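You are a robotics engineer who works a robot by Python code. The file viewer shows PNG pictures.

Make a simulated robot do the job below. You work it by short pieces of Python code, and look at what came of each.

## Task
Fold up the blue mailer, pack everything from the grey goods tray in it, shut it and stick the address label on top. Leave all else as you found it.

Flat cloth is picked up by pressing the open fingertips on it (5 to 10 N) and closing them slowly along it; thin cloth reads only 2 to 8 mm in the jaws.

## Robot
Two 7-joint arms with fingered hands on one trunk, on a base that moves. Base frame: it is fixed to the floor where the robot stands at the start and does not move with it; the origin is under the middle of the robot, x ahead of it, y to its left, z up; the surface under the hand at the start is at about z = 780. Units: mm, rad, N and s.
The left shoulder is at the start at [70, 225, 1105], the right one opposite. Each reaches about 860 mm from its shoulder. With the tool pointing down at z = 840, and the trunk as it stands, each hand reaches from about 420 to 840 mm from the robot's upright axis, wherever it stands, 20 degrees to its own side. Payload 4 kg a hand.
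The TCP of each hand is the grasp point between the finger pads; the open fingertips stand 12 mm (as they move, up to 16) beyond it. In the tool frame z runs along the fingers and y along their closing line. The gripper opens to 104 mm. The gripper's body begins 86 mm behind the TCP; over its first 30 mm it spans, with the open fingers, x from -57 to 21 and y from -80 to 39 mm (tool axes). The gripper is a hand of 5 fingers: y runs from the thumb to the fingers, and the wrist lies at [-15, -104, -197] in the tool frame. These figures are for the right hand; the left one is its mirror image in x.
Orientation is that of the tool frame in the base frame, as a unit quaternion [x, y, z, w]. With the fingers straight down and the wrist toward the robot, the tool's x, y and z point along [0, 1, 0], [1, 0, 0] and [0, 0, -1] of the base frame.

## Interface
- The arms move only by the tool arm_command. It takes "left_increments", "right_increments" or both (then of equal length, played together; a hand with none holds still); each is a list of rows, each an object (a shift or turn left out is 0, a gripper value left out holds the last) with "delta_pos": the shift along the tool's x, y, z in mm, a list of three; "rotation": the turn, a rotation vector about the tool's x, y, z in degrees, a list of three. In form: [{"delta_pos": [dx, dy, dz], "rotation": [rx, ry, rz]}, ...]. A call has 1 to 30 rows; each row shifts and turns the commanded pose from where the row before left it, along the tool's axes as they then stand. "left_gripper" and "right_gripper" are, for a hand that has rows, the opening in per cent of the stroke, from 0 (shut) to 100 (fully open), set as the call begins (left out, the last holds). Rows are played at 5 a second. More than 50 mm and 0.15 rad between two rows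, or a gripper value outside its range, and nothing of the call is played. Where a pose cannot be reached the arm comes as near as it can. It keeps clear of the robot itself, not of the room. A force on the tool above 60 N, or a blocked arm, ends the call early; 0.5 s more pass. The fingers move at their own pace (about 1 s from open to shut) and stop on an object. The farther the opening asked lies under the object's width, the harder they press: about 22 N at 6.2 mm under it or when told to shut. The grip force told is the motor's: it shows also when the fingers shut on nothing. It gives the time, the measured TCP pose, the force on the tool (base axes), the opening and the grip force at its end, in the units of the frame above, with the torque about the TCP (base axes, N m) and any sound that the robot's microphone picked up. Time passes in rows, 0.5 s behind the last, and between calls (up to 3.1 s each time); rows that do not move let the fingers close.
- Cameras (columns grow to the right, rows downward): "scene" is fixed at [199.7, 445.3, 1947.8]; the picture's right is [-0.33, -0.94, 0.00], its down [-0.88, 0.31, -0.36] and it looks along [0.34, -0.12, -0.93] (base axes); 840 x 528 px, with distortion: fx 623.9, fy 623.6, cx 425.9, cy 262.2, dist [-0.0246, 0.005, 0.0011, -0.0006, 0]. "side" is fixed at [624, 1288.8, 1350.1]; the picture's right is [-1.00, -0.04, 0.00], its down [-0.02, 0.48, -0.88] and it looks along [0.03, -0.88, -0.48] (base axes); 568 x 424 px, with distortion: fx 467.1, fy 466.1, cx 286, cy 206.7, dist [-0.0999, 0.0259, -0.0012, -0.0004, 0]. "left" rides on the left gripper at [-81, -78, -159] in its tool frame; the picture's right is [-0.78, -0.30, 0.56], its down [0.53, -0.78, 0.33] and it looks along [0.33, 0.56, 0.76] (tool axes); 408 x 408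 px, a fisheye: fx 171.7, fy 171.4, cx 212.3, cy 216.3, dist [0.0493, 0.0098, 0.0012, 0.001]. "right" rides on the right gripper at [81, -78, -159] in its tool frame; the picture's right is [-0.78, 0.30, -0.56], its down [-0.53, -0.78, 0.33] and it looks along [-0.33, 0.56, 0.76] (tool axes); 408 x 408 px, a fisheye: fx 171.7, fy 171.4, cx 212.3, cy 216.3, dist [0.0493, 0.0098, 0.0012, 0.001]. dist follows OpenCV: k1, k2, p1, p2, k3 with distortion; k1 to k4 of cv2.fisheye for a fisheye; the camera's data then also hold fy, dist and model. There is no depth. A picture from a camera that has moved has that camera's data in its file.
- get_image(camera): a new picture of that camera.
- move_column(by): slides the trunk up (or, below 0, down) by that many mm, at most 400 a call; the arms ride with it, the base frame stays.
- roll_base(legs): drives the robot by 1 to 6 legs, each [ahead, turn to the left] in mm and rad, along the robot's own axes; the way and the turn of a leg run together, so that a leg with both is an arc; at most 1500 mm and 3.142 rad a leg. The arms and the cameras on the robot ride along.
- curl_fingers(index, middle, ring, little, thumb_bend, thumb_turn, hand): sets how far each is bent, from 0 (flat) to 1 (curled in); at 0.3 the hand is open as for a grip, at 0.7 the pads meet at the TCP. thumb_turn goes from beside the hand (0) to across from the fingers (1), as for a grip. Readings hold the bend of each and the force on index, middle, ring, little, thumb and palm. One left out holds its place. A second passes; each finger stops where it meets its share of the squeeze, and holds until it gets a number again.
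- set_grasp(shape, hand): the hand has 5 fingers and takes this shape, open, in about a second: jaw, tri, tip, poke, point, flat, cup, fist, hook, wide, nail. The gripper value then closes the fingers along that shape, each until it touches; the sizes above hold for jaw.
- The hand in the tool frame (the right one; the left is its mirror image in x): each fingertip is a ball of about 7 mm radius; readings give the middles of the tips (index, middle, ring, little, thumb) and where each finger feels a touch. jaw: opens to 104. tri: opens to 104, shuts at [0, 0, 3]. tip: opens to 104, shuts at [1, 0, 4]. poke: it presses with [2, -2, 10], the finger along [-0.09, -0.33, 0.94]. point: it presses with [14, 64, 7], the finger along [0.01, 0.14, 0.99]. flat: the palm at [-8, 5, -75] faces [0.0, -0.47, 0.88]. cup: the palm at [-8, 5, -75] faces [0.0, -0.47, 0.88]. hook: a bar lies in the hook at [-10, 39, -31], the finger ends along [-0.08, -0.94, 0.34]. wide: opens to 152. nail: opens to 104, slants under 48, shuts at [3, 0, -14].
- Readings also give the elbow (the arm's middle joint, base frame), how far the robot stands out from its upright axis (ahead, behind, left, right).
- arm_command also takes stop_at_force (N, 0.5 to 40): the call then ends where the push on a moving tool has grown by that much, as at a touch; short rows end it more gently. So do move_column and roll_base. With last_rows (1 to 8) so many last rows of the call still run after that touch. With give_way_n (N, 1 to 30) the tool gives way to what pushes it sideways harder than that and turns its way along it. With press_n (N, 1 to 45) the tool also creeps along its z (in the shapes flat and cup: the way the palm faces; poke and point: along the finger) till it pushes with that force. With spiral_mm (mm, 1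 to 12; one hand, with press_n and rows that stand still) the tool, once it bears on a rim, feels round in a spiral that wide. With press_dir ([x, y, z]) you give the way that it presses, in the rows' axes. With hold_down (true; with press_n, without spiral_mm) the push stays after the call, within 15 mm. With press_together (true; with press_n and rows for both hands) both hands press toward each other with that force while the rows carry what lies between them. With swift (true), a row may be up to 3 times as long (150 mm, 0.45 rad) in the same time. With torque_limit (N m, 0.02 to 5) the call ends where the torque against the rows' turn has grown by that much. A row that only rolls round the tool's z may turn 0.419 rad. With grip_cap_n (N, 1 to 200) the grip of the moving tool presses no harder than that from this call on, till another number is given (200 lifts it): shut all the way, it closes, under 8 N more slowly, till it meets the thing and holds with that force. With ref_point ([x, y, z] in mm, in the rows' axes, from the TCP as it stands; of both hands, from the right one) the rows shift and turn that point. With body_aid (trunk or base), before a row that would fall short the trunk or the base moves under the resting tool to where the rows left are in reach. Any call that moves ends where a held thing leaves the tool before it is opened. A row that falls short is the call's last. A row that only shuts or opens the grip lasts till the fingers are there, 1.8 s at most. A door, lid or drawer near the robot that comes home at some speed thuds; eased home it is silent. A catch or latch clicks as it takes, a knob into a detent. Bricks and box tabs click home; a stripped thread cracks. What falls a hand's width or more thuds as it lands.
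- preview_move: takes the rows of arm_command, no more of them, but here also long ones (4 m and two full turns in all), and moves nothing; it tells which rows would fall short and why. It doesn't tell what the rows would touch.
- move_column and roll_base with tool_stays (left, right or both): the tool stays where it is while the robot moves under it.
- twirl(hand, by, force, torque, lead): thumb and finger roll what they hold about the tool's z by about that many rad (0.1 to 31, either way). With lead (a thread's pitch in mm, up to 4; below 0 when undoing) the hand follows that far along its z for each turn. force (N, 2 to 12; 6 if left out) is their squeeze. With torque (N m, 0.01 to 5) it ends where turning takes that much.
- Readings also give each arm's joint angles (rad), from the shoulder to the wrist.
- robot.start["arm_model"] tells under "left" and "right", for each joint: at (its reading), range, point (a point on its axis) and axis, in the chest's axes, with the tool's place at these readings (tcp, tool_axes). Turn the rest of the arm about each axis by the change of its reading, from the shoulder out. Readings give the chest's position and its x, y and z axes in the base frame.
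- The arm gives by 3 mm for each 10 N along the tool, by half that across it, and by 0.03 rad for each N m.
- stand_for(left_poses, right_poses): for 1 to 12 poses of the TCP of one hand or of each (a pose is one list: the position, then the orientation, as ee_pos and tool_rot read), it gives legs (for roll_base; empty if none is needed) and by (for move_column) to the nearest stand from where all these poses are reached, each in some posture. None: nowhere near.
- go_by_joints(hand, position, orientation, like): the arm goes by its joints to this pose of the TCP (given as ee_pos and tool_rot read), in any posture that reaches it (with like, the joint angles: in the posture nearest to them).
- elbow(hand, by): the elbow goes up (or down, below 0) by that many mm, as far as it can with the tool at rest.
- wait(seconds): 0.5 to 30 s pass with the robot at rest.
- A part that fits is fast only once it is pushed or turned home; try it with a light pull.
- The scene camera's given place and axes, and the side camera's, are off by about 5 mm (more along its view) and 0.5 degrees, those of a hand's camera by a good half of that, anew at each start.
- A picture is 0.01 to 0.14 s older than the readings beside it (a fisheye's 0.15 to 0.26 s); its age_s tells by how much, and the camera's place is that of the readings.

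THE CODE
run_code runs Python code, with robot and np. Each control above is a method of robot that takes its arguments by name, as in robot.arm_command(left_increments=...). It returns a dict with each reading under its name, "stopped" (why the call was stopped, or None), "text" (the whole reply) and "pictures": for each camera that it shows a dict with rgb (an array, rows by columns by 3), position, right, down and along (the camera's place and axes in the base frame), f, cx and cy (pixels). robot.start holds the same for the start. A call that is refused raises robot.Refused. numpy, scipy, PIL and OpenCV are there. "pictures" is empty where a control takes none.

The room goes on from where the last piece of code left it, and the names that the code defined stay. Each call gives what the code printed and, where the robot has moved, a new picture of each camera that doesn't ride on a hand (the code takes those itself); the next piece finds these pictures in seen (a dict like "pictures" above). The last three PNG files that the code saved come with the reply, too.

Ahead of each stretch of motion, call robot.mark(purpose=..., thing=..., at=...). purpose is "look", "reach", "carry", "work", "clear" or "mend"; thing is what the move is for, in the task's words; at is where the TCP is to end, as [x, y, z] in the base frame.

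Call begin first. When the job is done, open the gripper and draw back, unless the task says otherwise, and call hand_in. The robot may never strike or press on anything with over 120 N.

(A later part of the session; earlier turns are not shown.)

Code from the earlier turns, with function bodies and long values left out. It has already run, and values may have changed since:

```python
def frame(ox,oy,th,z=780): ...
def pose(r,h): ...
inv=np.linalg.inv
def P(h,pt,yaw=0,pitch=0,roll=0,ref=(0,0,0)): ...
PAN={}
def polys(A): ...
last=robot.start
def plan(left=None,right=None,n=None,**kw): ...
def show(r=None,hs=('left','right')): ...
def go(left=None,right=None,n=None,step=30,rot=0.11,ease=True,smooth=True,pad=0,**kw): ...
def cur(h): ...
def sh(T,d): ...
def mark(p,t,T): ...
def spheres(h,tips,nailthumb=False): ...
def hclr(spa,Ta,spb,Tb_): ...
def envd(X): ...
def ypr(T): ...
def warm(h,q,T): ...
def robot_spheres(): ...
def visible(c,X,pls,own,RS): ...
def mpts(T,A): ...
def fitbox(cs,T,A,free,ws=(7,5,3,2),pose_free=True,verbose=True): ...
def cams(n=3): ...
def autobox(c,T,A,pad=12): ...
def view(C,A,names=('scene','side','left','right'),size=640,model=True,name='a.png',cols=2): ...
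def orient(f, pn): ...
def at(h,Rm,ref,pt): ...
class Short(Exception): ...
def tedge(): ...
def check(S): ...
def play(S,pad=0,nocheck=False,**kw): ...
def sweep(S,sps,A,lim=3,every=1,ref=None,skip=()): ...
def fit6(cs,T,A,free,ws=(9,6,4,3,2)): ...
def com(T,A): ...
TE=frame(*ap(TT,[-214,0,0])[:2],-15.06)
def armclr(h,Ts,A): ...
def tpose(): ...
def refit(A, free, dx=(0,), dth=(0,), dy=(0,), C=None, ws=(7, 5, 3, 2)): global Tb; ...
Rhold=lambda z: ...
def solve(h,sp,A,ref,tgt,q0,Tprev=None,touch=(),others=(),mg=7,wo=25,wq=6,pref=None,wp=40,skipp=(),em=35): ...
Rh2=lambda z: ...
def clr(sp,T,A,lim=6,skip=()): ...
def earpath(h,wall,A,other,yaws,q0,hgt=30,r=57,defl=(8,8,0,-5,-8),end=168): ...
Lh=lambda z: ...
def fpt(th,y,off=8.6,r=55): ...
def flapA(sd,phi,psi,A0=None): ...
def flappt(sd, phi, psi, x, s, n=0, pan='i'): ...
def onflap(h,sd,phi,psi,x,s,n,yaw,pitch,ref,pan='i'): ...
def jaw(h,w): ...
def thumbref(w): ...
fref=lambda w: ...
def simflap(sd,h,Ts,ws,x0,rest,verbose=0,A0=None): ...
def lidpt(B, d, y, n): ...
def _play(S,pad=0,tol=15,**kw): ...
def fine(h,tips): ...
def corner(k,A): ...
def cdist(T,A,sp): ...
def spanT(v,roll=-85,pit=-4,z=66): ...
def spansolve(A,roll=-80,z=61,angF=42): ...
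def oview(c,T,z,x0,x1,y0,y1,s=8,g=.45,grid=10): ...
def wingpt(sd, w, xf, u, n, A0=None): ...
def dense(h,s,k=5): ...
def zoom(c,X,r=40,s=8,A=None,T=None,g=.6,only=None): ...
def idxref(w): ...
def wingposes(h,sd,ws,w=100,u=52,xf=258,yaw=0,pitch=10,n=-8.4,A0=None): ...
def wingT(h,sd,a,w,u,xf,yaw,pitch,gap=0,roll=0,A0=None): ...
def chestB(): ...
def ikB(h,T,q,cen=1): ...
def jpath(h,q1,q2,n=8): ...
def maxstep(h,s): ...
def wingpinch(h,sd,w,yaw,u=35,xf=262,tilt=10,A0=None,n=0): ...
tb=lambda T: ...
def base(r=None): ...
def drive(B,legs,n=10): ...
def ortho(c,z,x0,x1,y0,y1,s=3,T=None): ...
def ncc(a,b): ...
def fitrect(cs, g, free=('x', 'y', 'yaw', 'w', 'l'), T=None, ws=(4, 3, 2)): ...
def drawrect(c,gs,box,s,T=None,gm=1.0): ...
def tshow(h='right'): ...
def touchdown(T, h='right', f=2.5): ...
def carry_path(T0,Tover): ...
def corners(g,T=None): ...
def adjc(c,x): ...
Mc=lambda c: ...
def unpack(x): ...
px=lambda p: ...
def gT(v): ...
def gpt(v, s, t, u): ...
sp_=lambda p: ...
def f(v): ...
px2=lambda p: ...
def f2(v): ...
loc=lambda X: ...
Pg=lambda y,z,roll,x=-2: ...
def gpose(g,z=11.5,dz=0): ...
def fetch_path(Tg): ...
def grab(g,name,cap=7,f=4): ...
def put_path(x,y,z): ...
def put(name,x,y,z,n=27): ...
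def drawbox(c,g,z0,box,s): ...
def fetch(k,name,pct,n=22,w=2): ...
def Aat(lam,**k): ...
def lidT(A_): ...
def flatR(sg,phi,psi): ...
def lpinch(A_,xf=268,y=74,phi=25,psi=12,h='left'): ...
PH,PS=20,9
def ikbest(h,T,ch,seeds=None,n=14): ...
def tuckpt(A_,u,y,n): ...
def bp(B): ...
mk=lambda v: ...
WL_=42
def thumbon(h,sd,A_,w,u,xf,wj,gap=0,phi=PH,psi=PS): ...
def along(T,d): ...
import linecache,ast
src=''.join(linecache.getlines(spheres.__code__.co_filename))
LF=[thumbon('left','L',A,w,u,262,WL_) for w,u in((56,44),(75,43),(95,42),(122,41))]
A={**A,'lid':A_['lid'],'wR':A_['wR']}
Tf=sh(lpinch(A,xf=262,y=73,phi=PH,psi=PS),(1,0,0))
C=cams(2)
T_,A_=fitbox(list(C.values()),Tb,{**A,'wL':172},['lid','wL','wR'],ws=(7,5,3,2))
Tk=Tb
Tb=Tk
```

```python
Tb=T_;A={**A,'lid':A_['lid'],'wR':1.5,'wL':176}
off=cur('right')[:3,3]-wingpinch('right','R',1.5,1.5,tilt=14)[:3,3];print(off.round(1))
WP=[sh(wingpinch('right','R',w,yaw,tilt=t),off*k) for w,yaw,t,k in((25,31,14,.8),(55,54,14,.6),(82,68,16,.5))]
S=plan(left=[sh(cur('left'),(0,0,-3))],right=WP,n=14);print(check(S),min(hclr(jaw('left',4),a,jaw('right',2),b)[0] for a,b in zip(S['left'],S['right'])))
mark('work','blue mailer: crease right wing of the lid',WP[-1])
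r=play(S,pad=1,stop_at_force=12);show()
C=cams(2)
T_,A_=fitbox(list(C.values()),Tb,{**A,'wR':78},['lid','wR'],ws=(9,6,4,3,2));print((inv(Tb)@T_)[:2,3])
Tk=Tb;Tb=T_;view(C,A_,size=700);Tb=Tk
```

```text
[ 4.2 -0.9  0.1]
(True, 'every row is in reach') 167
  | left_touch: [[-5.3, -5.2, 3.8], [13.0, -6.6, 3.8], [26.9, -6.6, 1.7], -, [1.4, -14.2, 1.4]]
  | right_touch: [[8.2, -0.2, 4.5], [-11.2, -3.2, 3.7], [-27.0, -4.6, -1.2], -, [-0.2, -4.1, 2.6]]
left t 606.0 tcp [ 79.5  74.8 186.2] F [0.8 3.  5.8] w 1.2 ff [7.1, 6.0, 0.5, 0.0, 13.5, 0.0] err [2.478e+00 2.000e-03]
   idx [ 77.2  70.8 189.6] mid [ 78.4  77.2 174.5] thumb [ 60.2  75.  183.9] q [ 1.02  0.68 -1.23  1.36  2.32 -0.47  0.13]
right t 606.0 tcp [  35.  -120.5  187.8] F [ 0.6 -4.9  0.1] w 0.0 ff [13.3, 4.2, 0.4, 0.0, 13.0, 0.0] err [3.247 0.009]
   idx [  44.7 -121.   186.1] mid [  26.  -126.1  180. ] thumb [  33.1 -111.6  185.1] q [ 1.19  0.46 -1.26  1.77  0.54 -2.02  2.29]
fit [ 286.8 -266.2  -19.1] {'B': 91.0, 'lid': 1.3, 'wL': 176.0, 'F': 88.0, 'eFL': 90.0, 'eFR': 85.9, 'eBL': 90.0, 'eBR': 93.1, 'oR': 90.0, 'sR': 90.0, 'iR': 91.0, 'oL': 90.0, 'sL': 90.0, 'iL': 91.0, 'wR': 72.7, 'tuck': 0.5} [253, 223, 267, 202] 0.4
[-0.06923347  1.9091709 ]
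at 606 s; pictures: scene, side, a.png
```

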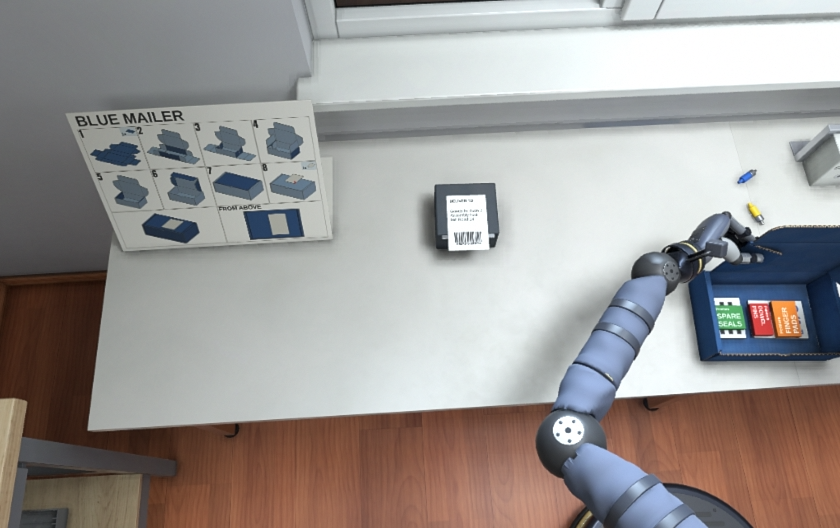

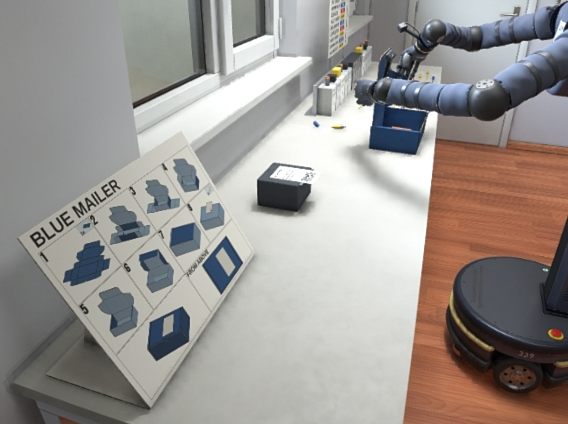

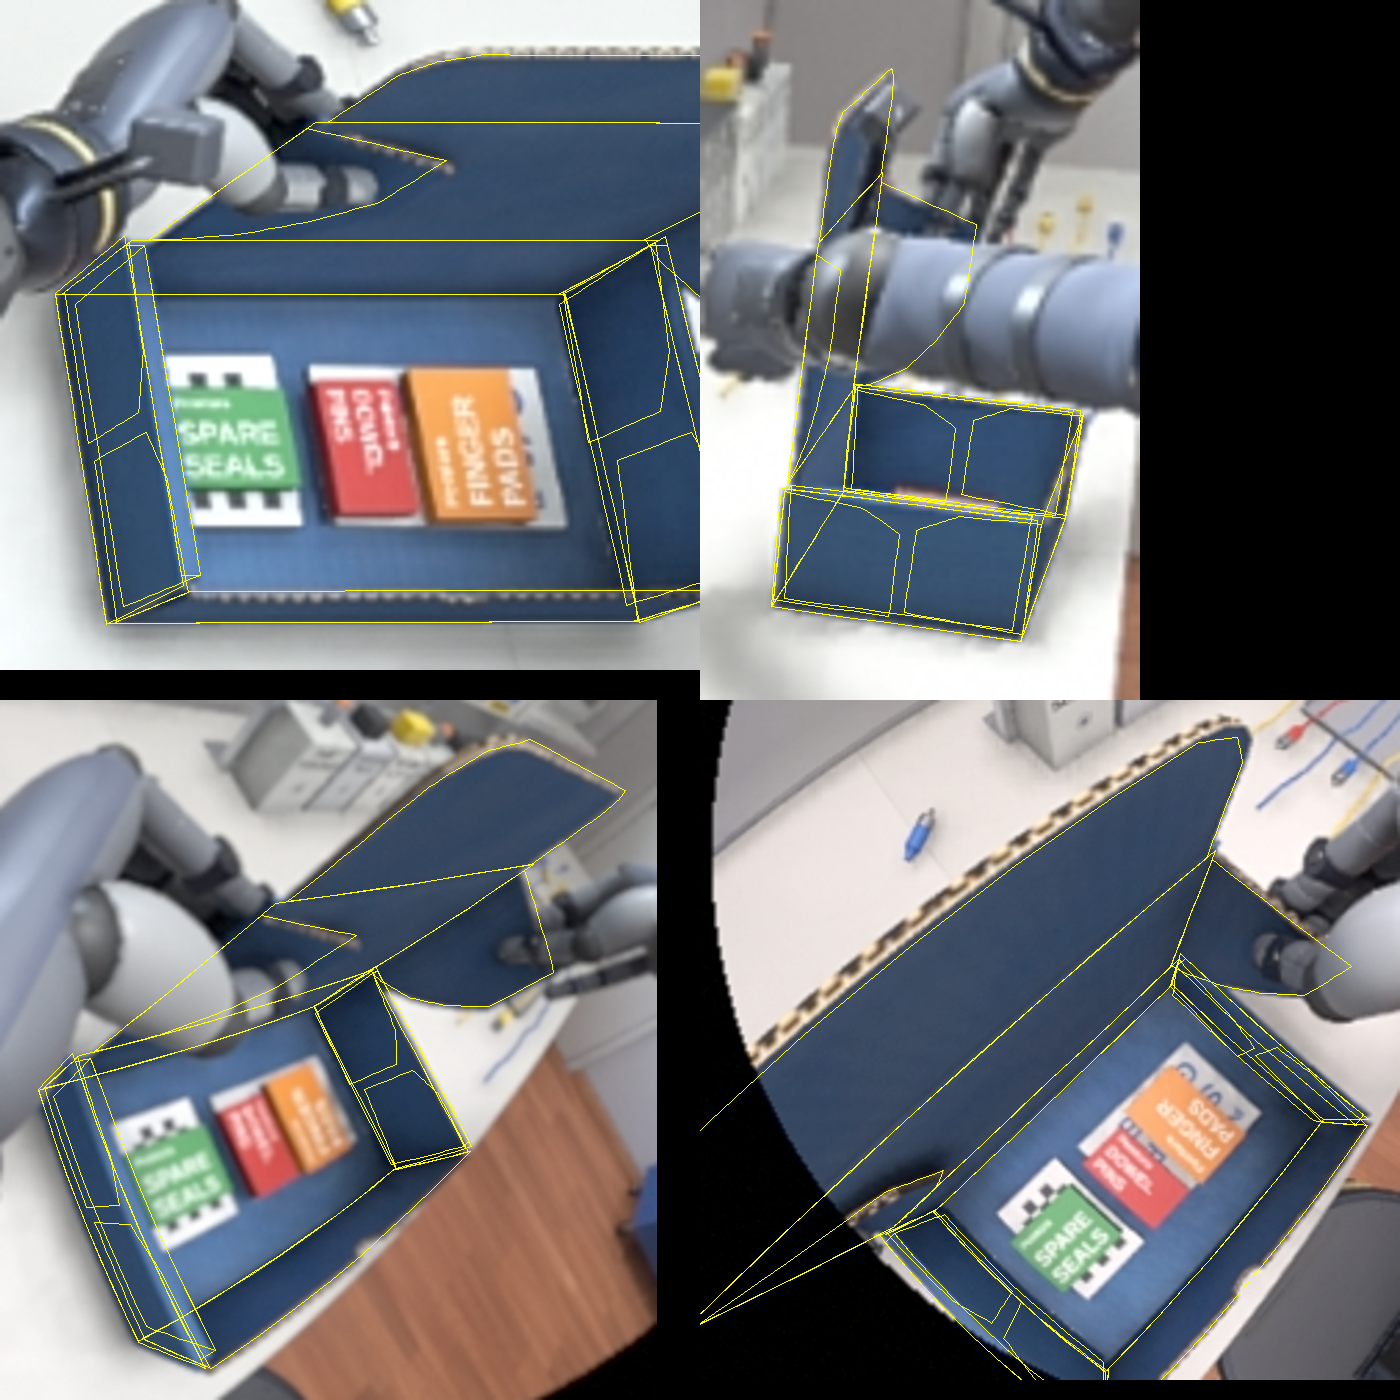

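```python
import inspect
Tb=T_
A['wR']=73
C=cams(3)
view(C,A,size=800)
show()
for k,p in PAN.items(): print(k,p['par'],np.round(p['hp'],1),p['ax'],np.round(p['poly'],1).tolist())
```

```text
left t 606.0 tcp [ 79.5  72.9 186.2] F [0.8 3.  5.8] w 1.2 ff [7.1, 6.0, 0.5, 0.0, 13.5, 0.0] err [2.478e+00 2.000e-03]
   idx [ 77.3  68.9 189.6] mid [ 78.5  75.3 174.5] thumb [ 60.2  73.1 183.9] q [ 1.02  0.68 -1.23  1.36  2.32 -0.47  0.13]
right t 606.0 tcp [  35.  -122.4  187.8] F [ 0.6 -4.9  0.1] w 0.0 ff [13.3, 4.2, 0.4, 0.0, 13.0, 0.0] err [3.247 0.009]
   idx [  44.8 -122.9  186.1] mid [  26.1 -128.   180. ] thumb [  33.2 -113.5  185.1] q [ 1.19  0.46 -1.26  1.77  0.54 -2.02  2.29]
base None [0.  0.  1.4] [0. 0. 1.] [[-77.5, -121.0, 1.4], [-77.5, 121.0, 1.4], [77.5, 121.0, 1.4], [77.5, -121.0, 1.4]]
F base [-77.5   0.    1.4] [0. 1. 0.] [[-77.5, -118.0, 1.4], [-154.5, -118.0, 1.4], [-154.5, 118.0, 1.4], [-77.5, 118.0, 1.4]]
B base [77.5  0.   1.4] [ 0. -1.  0.] [[77.5, -118.0, 1.4], [155.0, -118.0, 1.4], [155.0, 118.0, 1.4], [77.5, 118.0, 1.4]]
lid B [155.    0.    1.4] [ 0. -1.  0.] [[155.0, -110.5, 1.4], [305.0, -110.5, 1.4], [305.0, 110.5, 1.4], [155.0, 110.5, 1.4]]
tuck lid [305.    0.    1.4] [ 0. -1.  0.] [[305.0, -106.0, 1.4], [356.0, -105.0, 1.4], [370.0, -98.0, 1.4], [377.0, -85.0, 1.4], [377.0, 85.0, 1.4], [370.0, 98.0, 1.4], [356.0, 105.0, 1.4], [305.0, 106.0, 1.4]]
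eFL F [  0.  118.    1.4] [1. 0. 0.] [[-81.0, 118.0, 1.4], [-82.0, 191.0, 1.4], [-136.0, 191.0, 1.4], [-149.0, 167.0, 1.4], [-152.5, 118.0, 1.4]]
eBL B [  0.  118.    1.4] [1. 0. 0.] [[81.0, 118.0, 1.4], [82.0, 191.0, 1.4], [136.0, 191.0, 1.4], [149.0, 167.0, 1.4], [152.5, 118.0, 1.4]]
wL lid [  0.  110.5   1.4] [1. 0. 0.] [[157.0, 110.5, 1.4], [159.0, 122.0, 1.4], [172.0, 145.0, 1.4], [192.0, 162.0, 1.4], [220.0, 178.0, 1.4], [274.0, 178.0, 1.4], [298.0, 110.5, 1.4]]
oL base [  0.  121.    1.4] [1. 0. 0.] [[-78.0, 121.0, 1.4], [-78.0, 199.0, 1.4], [78.0, 199.0, 1.4], [78.0, 121.0, 1.4]]
sL oL [  0.  199.    1.4] [1. 0. 0.] [[-73.5, 199.0, 1.4], [-73.5, 207.0, 1.4], [73.5, 207.0, 1.4], [73.5, 199.0, 1.4]]
iL sL [  0.  207.    1.4] [1. 0. 0.] [[-73.5, 207.0, 1.4], [-71.0, 281.0, 1.4], [71.0, 281.0, 1.4], [73.5, 207.0, 1.4]]
eFR F [   0.  -118.     1.4] [-1.  0.  0.] [[-81.0, -118.0, 1.4], [-82.0, -191.0, 1.4], [-136.0, -191.0, 1.4], [-149.0, -167.0, 1.4], [-152.5, -118.0, 1.4]]
eBR B [   0.  -118.     1.4] [-1.  0.  0.] [[81.0, -118.0, 1.4], [82.0, -191.0, 1.4], [136.0, -191.0, 1.4], [149.0, -167.0, 1.4], [152.5, -118.0, 1.4]]
wR lid [   0.  -110.5    1.4] [-1.  0.  0.] [[157.0, -110.5, 1.4], [159.0, -122.0, 1.4], [172.0, -145.0, 1.4], [192.0, -162.0, 1.4], [220.0, -178.0, 1.4], [274.0, -178.0, 1.4], [298.0, -110.5, 1.4]]
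oR base [   0.  -121.     1.4] [-1.  0.  0.] [[-78.0, -121.0, 1.4], [-78.0, -199.0, 1.4], [78.0, -199.0, 1.4], [78.0, -121.0, 1.4]]
sR oR [   0.  -199.     1.4] [-1.  0.  0.] [[-73.5, -199.0, 1.4], [-73.5, -207.0, 1.4], [73.5, -207.0, 1.4], [73.5, -199.0, 1.4]]
iR sR [   0.  -207.     1.4] [-1.  0.  0.] [[-73.5, -207.0, 1.4], [-71.0, -281.0, 1.4], [71.0, -281.0, 1.4], [73.5, -207.0, 1.4]]
at 606 s; pictures: a.png
```

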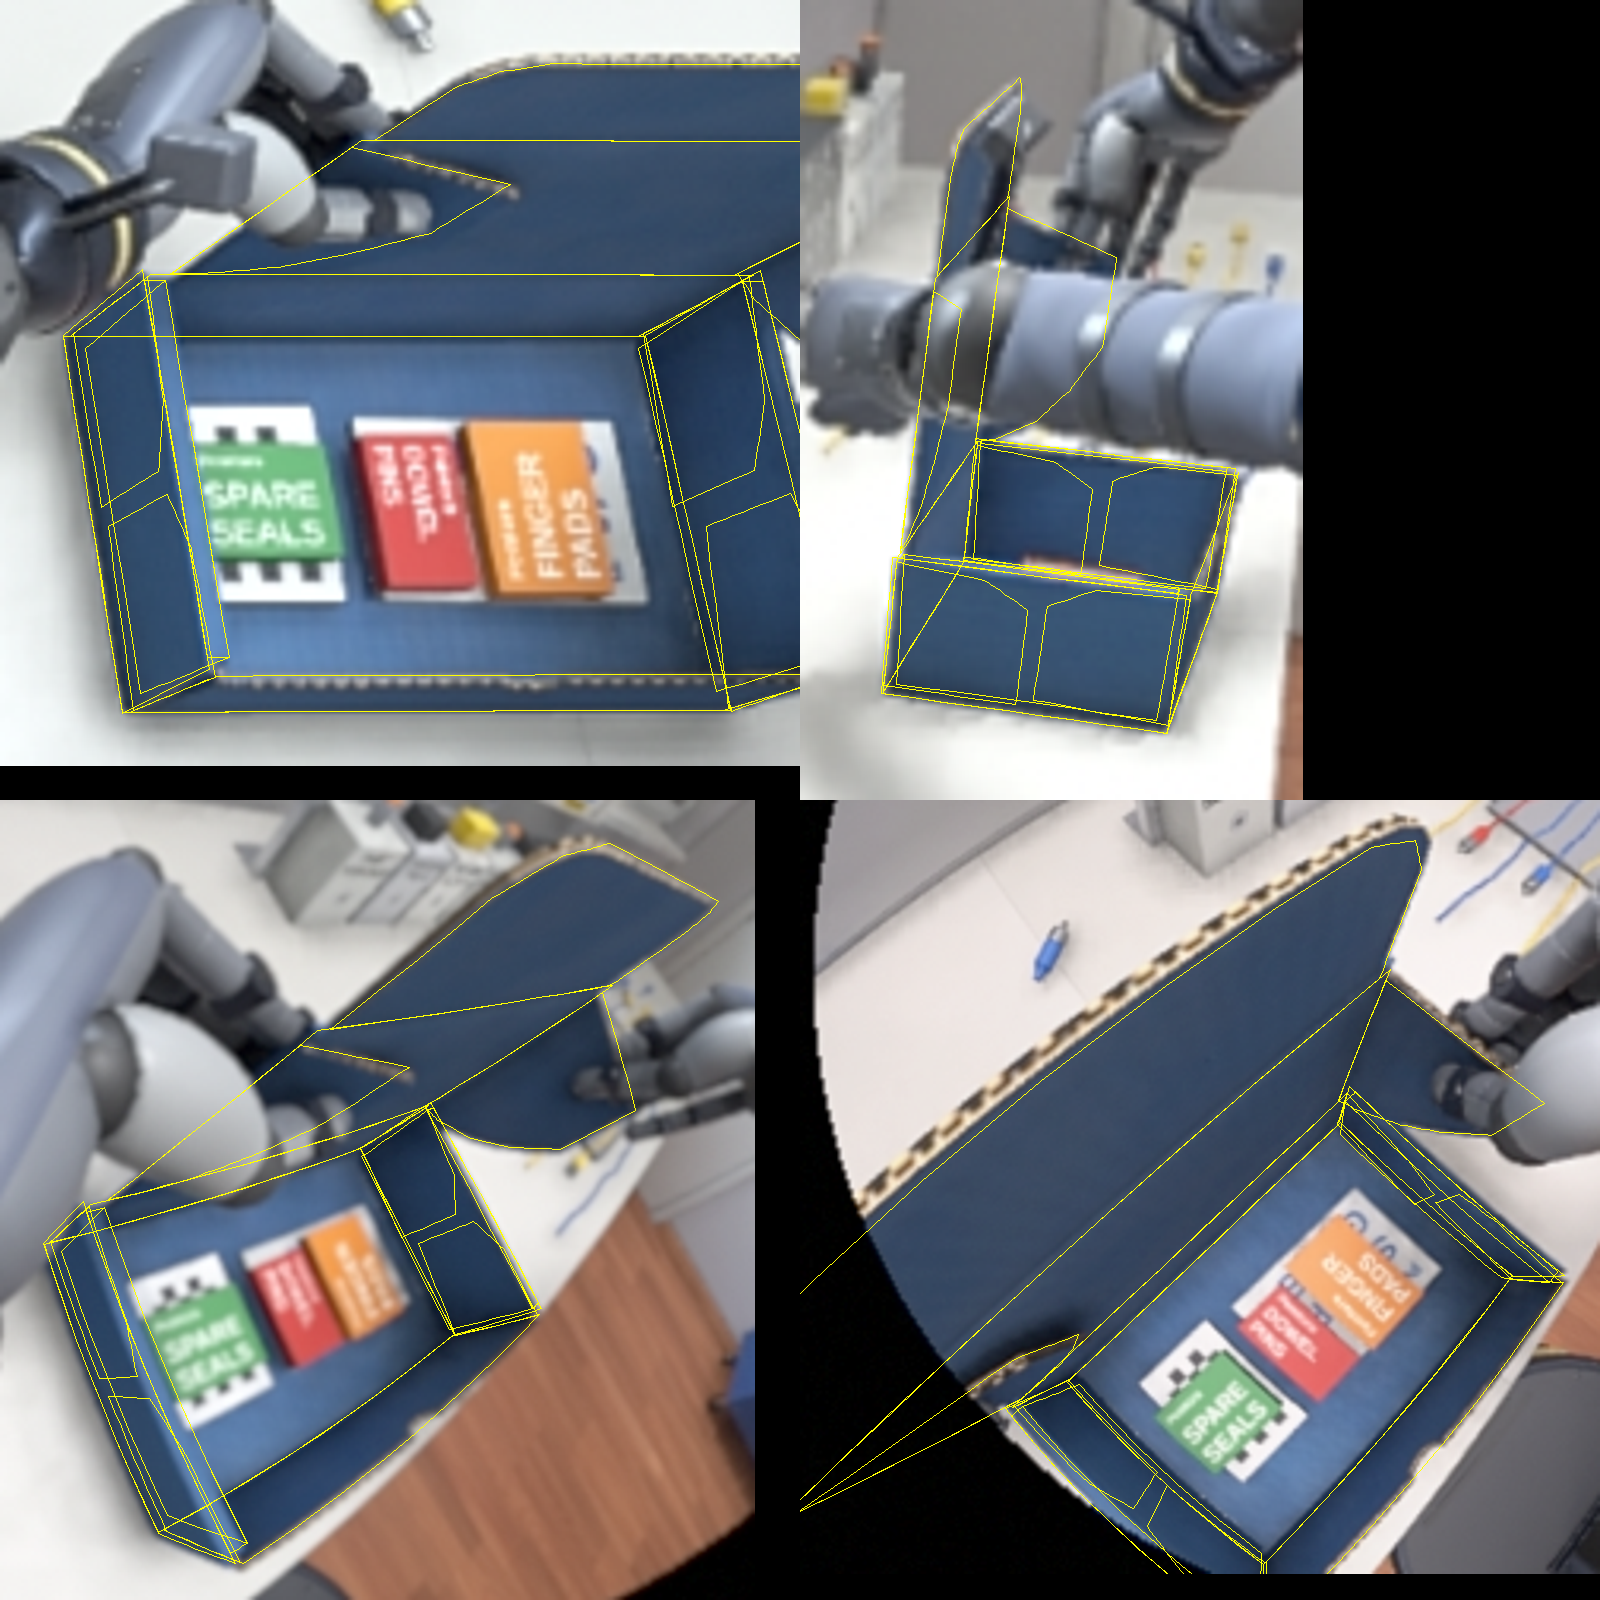

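```python
n,X,r=jaw('right',0)
for k in ['idx1','idx2','idx3','mid1','mid2','mid3','th1','th2','th3','palm','wrist']:
    i=[j for j,m in enumerate(n) if m==k];print(k,X[i[0]].round(),X[i[-1]].round(),r[i[0]],r[i[-1]])
print(ypr(cur('right')),cur('right')[:3,3].round(1),ypr(cur('left')))
print(tuckpt(A,0,-30,0),tuckpt(A,72,-30,0))
A0=dict(A)
wj=50
def Rw(w,yaw,roll,u=38,xf=262,pitch=0): return P('right',wingpt('R',w,xf,u,-8.6,A0),yaw,pitch,roll,ref=idxref(wj))
W1=Rw(95,-58,16);W2=Rw(112,-48,12)
W3=P('right',(32,-88,232),-35,0,8,ref=idxref(wj));W4=P('right',(30,-55,310),-15,0,3);W5=P('right',(70,-32,322),0,0,0);W6=P('right',(74,-30,243),0,0,0)
for T,w in((W1,95),(W2,112),(W3,112),(W4,55),(W5,55),(W6,55)):
    print(T[:3,3].round(),clr(jaw('right',wj),T,{**A0,'wR':w},10),hclr(jaw('right',wj),T,jaw('left',4),cur('left')))
S=plan(right=[W1,W2,W3,W4,W5,W6]);print(len(S['right']),check(S))
```

```text
idx1 [  9.  27. -80.] [  8.  26. -36.] 9.5 8.5
idx2 [  8.  26. -36.] [  7.  18. -12.] 8.0 8.0
idx3 [  7.  18. -12.] [6. 7. 4.] 7.5 7.0
mid1 [-10.  33. -80.] [-10.  35. -33.] 9.5 8.5
mid2 [-10.  35. -33.] [-11.  22.  -8.] 8.0 8.0
mid3 [-11.  22.  -8.] [-11.   7.   4.] 7.5 7.0
th1 [   3.  -28. -100.] [  2. -20. -55.] 17.0 12.0
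th2 [  2. -20. -55.] [  1. -13. -19.] 9.5 9.0
th3 [  1. -13. -19.] [ 1. -9.  3.] 8.0 7.0
palm [  9.  23. -88.] [ -30.  -45. -122.] 14.0 22.0
wrist [ -15.  -58. -135.] [ -15. -104. -197.] 40.0 48.0
[-68.   1.  18.] [  36.8 -119.8  187.1] [ -7.  -3. -70.]
[ 69.86609044 -30.         228.75662089] [ 66.22339876 -30.         300.66441461]
[ 10. -93. 186.] {'idx2/wR': 8.3, 'idx3/wR': 0.2} (139, 'th3', 'th3')
[  7. -85. 187.] {'idx2/wR': 5.2, 'idx3/wR': 0.2} (140, 'th3', 'th3')
[  2. -75. 235.] {} (150, 'th3', 'th3')
[ 30. -55. 310.] {'idx3/tuck': -1.5, 'mid3/tuck': 1.1, 'ring3/tuck': 5.1} (158, 'idx3', 'idx3')
[ 70. -32. 322.] {} (146, 'idx3', 'idx3')
[ 74. -30. 243.] {} (91, 'idx3', 'idx3')
17 (True, 'every row is in reach')
at 606 s; pictures: scene, side
```

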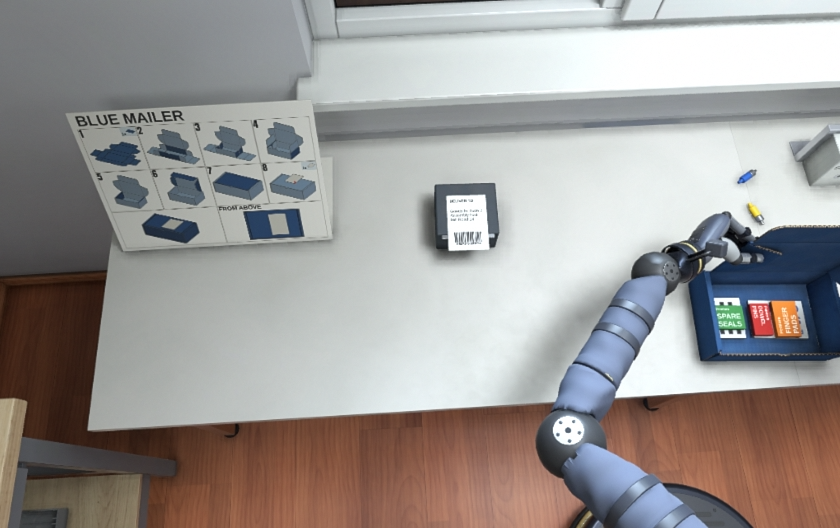

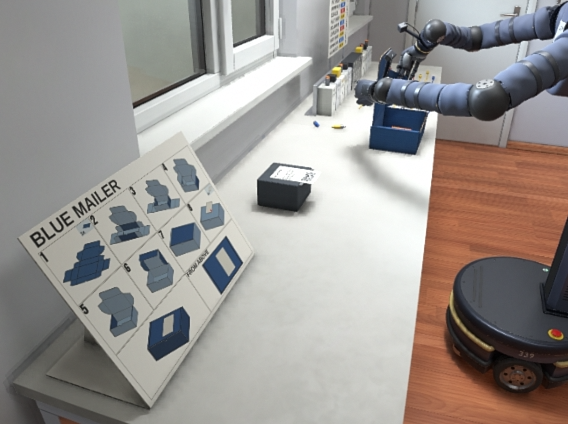

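```python
def hold(pt,yaw,pitch,roll,w=104): return P('right',pt,yaw,pitch,roll,ref=idxref(w))
for tk in (37,57):
    print('tuck',tk)
    for lam in (2,20,35,45,52):
        A_=Aat(lam,wR=96,tuck=tk)
        pt=wingpt('R',96,250,48,-8.6,A_)
        out=[]
        for w in (0,104):
            T=hold(pt,10,40,12,w)
            out.append(clr(jaw('right',w),T,A_,12))
        print(lam,pt.round(),out)
# where is the wing relative to the rim
for lam in (20,30,40,45,50,55,60,66):
    pl=polys(Aat(lam,wR=92,tuck=106))
    print(lam,pl['wR'][:,[0,2]].round().tolist(),'tuck tip',pl['tuck'][3][[0,2]].round())
```

```text
tuck 37
2 [  24. -114.  172.] [{'idx2/wR': 2.8, 'idx3/wR': 0.2, 'th3/wR': 6.9}, {'idx2/wR': 5.3, 'idx3/wR': 0.2, 'th3/oR': 8.8, 'th3/sR': 8.7, 'th3/iR': 10.0}]
20 [  -2. -114.  152.] [{'idx1/wR': 9.6, 'idx2/wR': 2.2, 'idx3/wR': 0.2, 'th3/wR': 7.1}, {'th3/F': 6.0, 'th3/eFR': 6.0, 'idx2/wR': 4.8, 'idx3/wR': 0.2, 'th3/oR': 8.1}]
35 [ -18. -114.  129.] [{'idx1/wR': 6.3, 'idx2/wR': 1.7, 'idx3/wR': 0.2, 'th2/wR': 11.4, 'th3/wR': 7.2}, {'idx2/wR': 4.4, 'idx3/wR': 0.2}]
45 [ -25. -114.  112.] [{'idx1/wR': 5.4, 'idx2/wR': 1.4, 'idx3/wR': 0.2, 'th2/wR': 11.0, 'th3/wR': 7.2}, {'idx2/wR': 4.1, 'idx3/wR': 0.2}]
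52 [ -29. -114.   99.] [{'th3/eFR': 5.6, 'idx1/wR': 5.0, 'idx2/wR': 1.3, 'idx3/wR': 0.2, 'th2/wR': 10.7, 'th3/wR': 7.2, 'mid3/oR': 10.0, 'th3/oR': 1.2, 'idx3/sR': 11.3, 'mid3/sR': 10.0, 'th3/sR': 1.0, 'idx3/iR': 11.3, 'th3/iR': 3.1}, {'idx2/wR': 3.8, 'idx3/wR': 0.2, 'mid3/oR': 10.0, 'idx3/sR': 11.3, 'mid3/sR': 10.0, 'idx3/iR': 11.3}]
tuck 57
2 [  24. -114.  172.] [{'idx2/wR': 2.8, 'idx3/wR': 0.2, 'th3/wR': 6.9}, {'idx2/wR': 5.3, 'idx3/wR': 0.2, 'th3/oR': 8.8, 'th3/sR': 8.7, 'th3/iR': 10.0}]
20 [  -2. -114.  152.] [{'idx1/wR': 9.6, 'idx2/wR': 2.2, 'idx3/wR': 0.2, 'th3/wR': 7.1}, {'th3/F': 6.0, 'th3/eFR': 6.0, 'idx2/wR': 4.8, 'idx3/wR': 0.2, 'th3/oR': 8.1}]
35 [ -18. -114.  129.] [{'idx1/wR': 6.3, 'idx2/wR': 1.7, 'idx3/wR': 0.2, 'th2/wR': 11.4, 'th3/wR': 7.2}, {'idx2/wR': 4.4, 'idx3/wR': 0.2}]
45 [ -25. -114.  112.] [{'idx1/wR': 5.4, 'idx2/wR': 1.4, 'idx3/wR': 0.2, 'th2/wR': 11.0, 'th3/wR': 7.2}, {'idx2/wR': 4.1, 'idx3/wR': 0.2}]
52 [ -29. -114.   99.] [{'th3/eFR': 5.6, 'idx1/wR': 5.0, 'idx2/wR': 1.3, 'idx3/wR': 0.2, 'th2/wR': 10.7, 'th3/wR': 7.2, 'mid3/oR': 10.0, 'th3/oR': 1.2, 'idx3/sR': 11.3, 'mid3/sR': 10.0, 'th3/sR': 1.0, 'idx3/iR': 11.3, 'th3/iR': 3.1}, {'idx2/wR': 3.8, 'idx3/wR': 0.2, 'mid3/oR': 10.0, 'idx3/sR': 11.3, 'mid3/sR': 10.0, 'idx3/iR': 11.3}]
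20 [[75.0, 81.0], [64.0, 79.0], [38.0, 83.0], [15.0, 96.0], [-9.0, 117.0], [-28.0, 168.0], [27.0, 213.0]] tuck tip [-33. 178.]
30 [[75.0, 81.0], [64.0, 77.0], [38.0, 76.0], [13.0, 85.0], [-15.0, 101.0], [-42.0, 148.0], [5.0, 203.0]] tuck tip [-49. 157.]
40 [[75.0, 80.0], [65.0, 75.0], [39.0, 70.0], [13.0, 74.0], [-17.0, 85.0], [-52.0, 127.0], [-16.0, 188.0]] tuck tip [-61. 134.]
45 [[75.0, 80.0], [65.0, 74.0], [40.0, 67.0], [14.0, 69.0], [-18.0, 77.0], [-56.0, 115.0], [-25.0, 180.0]] tuck tip [-65. 122.]
50 [[75.0, 80.0], [66.0, 73.0], [41.0, 63.0], [15.0, 63.0], [-17.0, 69.0], [-58.0, 104.0], [-33.0, 171.0]] tuck tip [-68. 110.]
55 [[75.0, 80.0], [66.0, 72.0], [42.0, 60.0], [16.0, 58.0], [-16.0, 61.0], [-60.0, 92.0], [-41.0, 161.0]] tuck tip [-70.  97.]
60 [[74.0, 80.0], [67.0, 71.0], [44.0, 58.0], [18.0, 53.0], [-14.0, 53.0], [-61.0, 80.0], [-48.0, 150.0]] tuck tip [-71.  84.]
66 [[74.0, 80.0], [68.0, 70.0], [47.0, 54.0], [21.0, 47.0], [-11.0, 44.0], [-60.0, 66.0], [-54.0, 137.0]] tuck tip [-71.  69.]
at 606 s; pictures: none, as the robot has not moved
```

```python
W0=Rw(80,-66,17,u=35)
mark('work','blue mailer right wing',W2)
r=go(right=[W1,W2],n=7,right_gripper=48,grip_cap_n=14)
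show()
C=cams(2);T_,A_=fitbox(list(C.values()),Tb,{**A,'wR':110},['lid','wR','tuck'])
view(C,A_,size=700)
```

```text
| left_touch: [[-4.7, -6.2, 3.1], [8.5, -5.8, 2.0], [27.1, -6.0, 0.9], -, [1.3, -13.1, 2.9]]
  | right_touch: [[6.5, 37.9, 3.5], -, -, -, -]
left t 607.9 tcp [ 79.6  74.5 185.6] F [-0.9  3.5  4.1] w 3.2 ff [5.6, 7.2, 1.2, 0.0, 14.3, 0.1] err [2.607 0.007]
   idx [ 77.4  70.5 189. ] mid [ 78.2  75.3 177.6] thumb [ 60.3  74.7 183.4] q [ 1.    0.68 -1.23  1.35  2.32 -0.47  0.11]
right t 607.9 tcp [  7.8 -86.6 188.3] F [ 0.5 -3.5  2.6] w 53.6 ff [3.5, 0.0, 0.0, 0.1, 0.0, 0.0] err [2.189 0.003]
   idx [  37.5 -115.6  186.8] mid [  21.7 -117.7  183. ] thumb [-15.  -62.  186.4] q [ 1.35  0.51 -1.46  1.88  0.74 -1.84  2.15]
fit [ 285.2 -258.9  -23.2] {'B': 91.0, 'lid': 2.6, 'wL': 176.0, 'F': 88.0, 'eFL': 90.0, 'eFR': 85.9, 'eBL': 90.0, 'eBR': 93.1, 'oR': 90.0, 'sR': 90.0, 'iR': 91.0, 'oL': 90.0, 'sL': 90.0, 'iL': 91.0, 'wR': 111.5, 'tuck': 1.5} [244, 252, 276, 269] 0.37
at 609 s; pictures: scene, side, a.png
```

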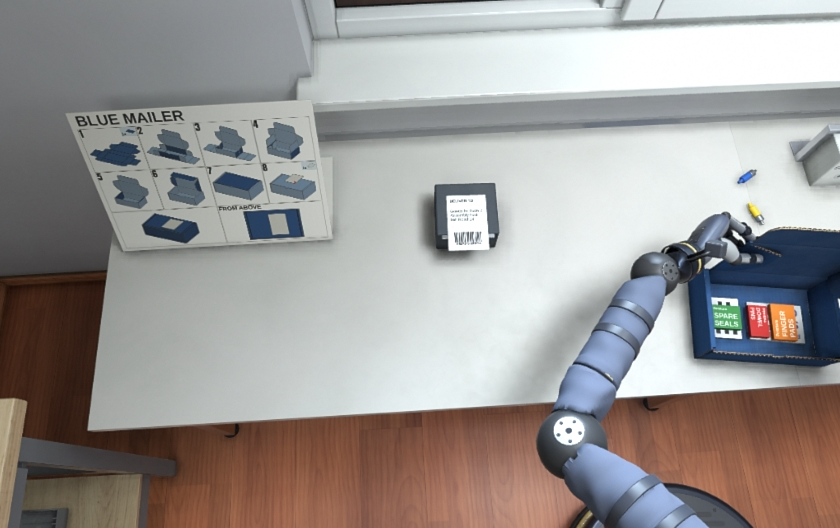

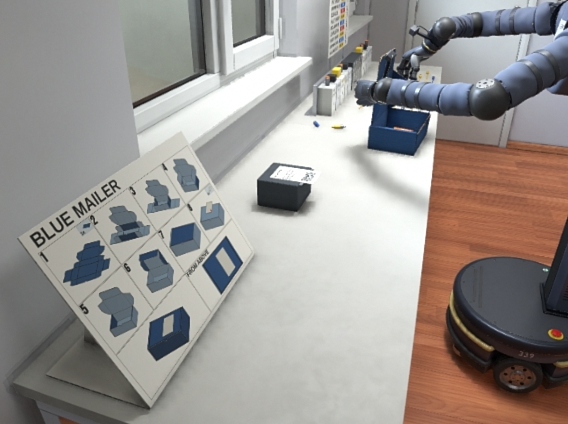

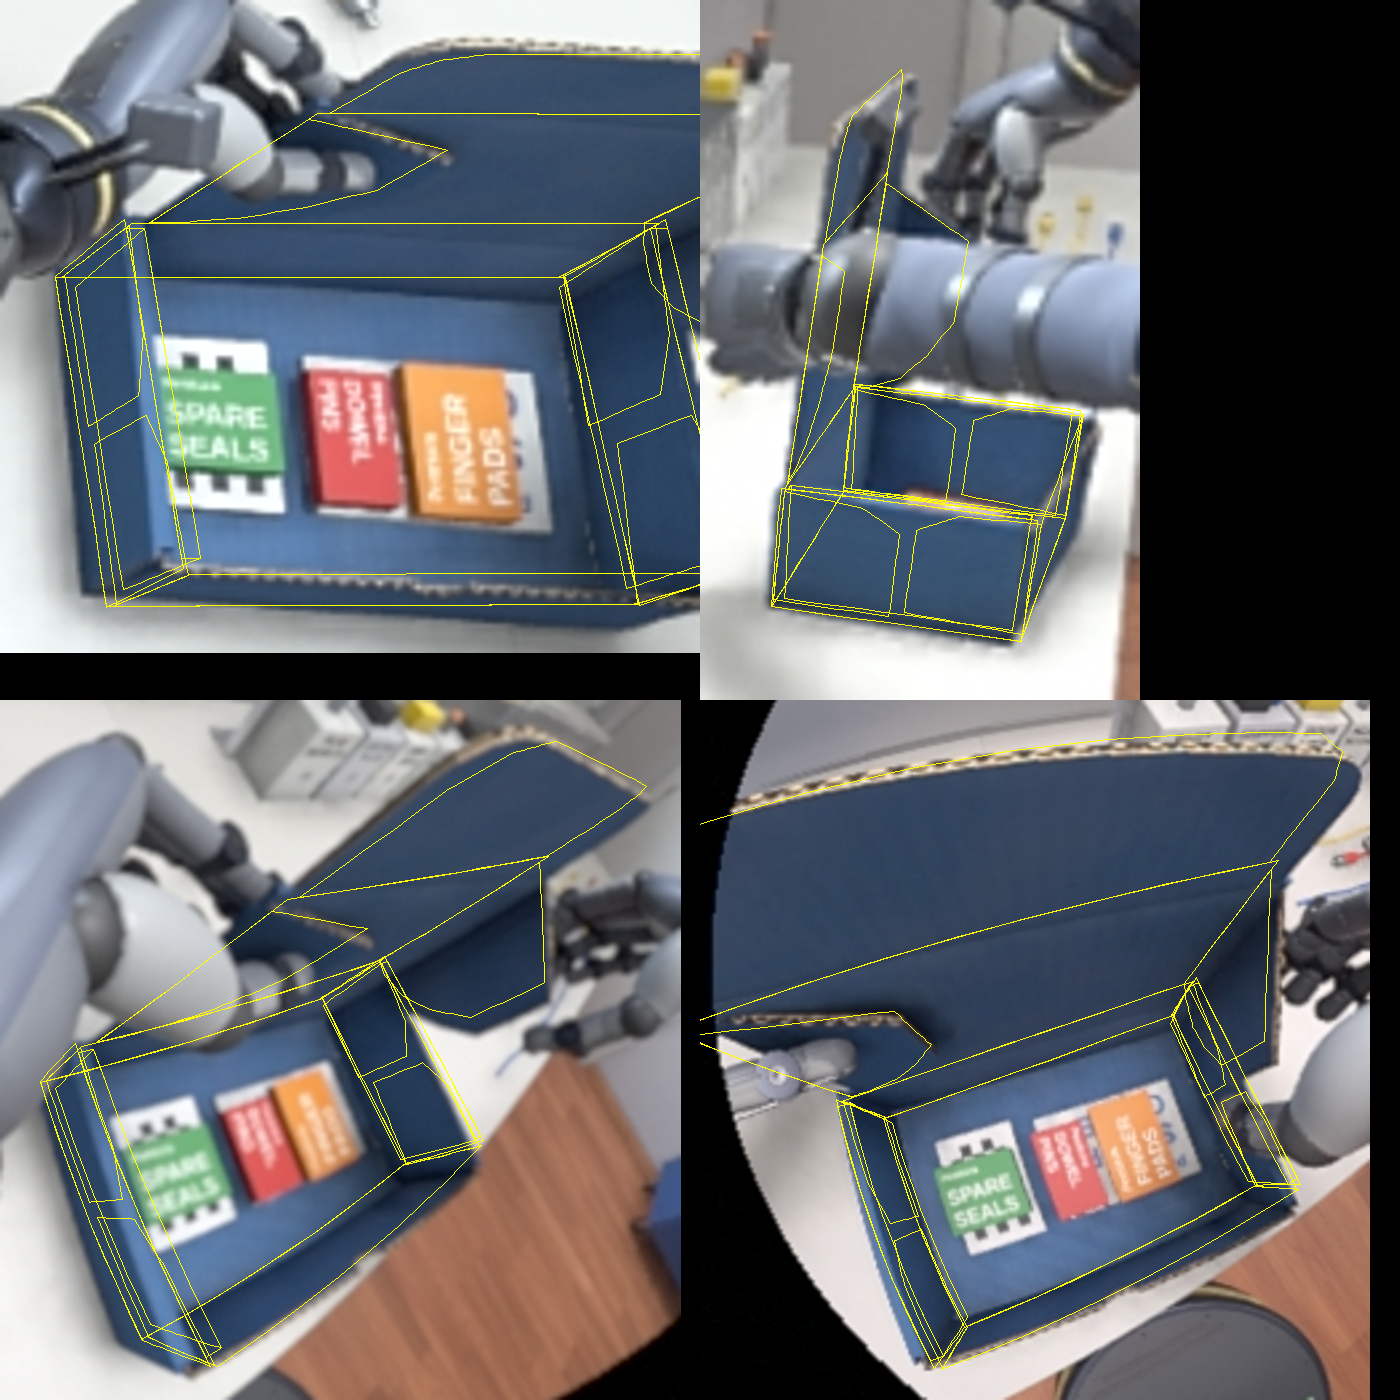

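```python
T_,A_=fitbox(list(C.values()),T_,A_,['lid','wR','tuck','wL'],ws=(5,3,2))
Told=Tb.copy();Tb=T_
view(C,A_,size=800);show()
print(ypr(cur('left')),(inv(TE)@Tb)[:3,3].round())
```

```text
fit [ 285.2 -259.   -23.2] {'B': 91.0, 'lid': 2.5, 'wL': 172.4, 'F': 88.0, 'eFL': 90.0, 'eFR': 85.9, 'eBL': 90.0, 'eBR': 93.1, 'oR': 90.0, 'sR': 90.0, 'iR': 91.0, 'oL': 90.0, 'sL': 90.0, 'iL': 91.0, 'wR': 111.6, 'tuck': 1.6} [244, 251, 272, 270] 0.36
left t 607.9 tcp [ 78.4  73.9 185.6] F [-1.1  3.4  4.1] w 3.2 ff [5.6, 7.2, 1.2, 0.0, 14.3, 0.1] err [2.607 0.007]
   idx [ 76.5  69.8 189. ] mid [ 77.   74.6 177.6] thumb [ 59.1  72.8 183.4] q [ 1.    0.68 -1.23  1.35  2.32 -0.47  0.11]
right t 607.9 tcp [ 18.1 -91.9 188.3] F [ 0.7 -3.5  2.6] w 53.6 ff [3.5, 0.0, 0.0, 0.1, 0.0, 0.0] err [2.189 0.003]
   idx [  49.8 -118.7  186.8] mid [  34.2 -121.9  183. ] thumb [ -6.3 -69.  186.4] q [ 1.35  0.51 -1.46  1.88  0.74 -1.84  2.15]
[ -3.  -3. -70.] [ 126. -152.    0.]
at 609 s; pictures: a.png
```

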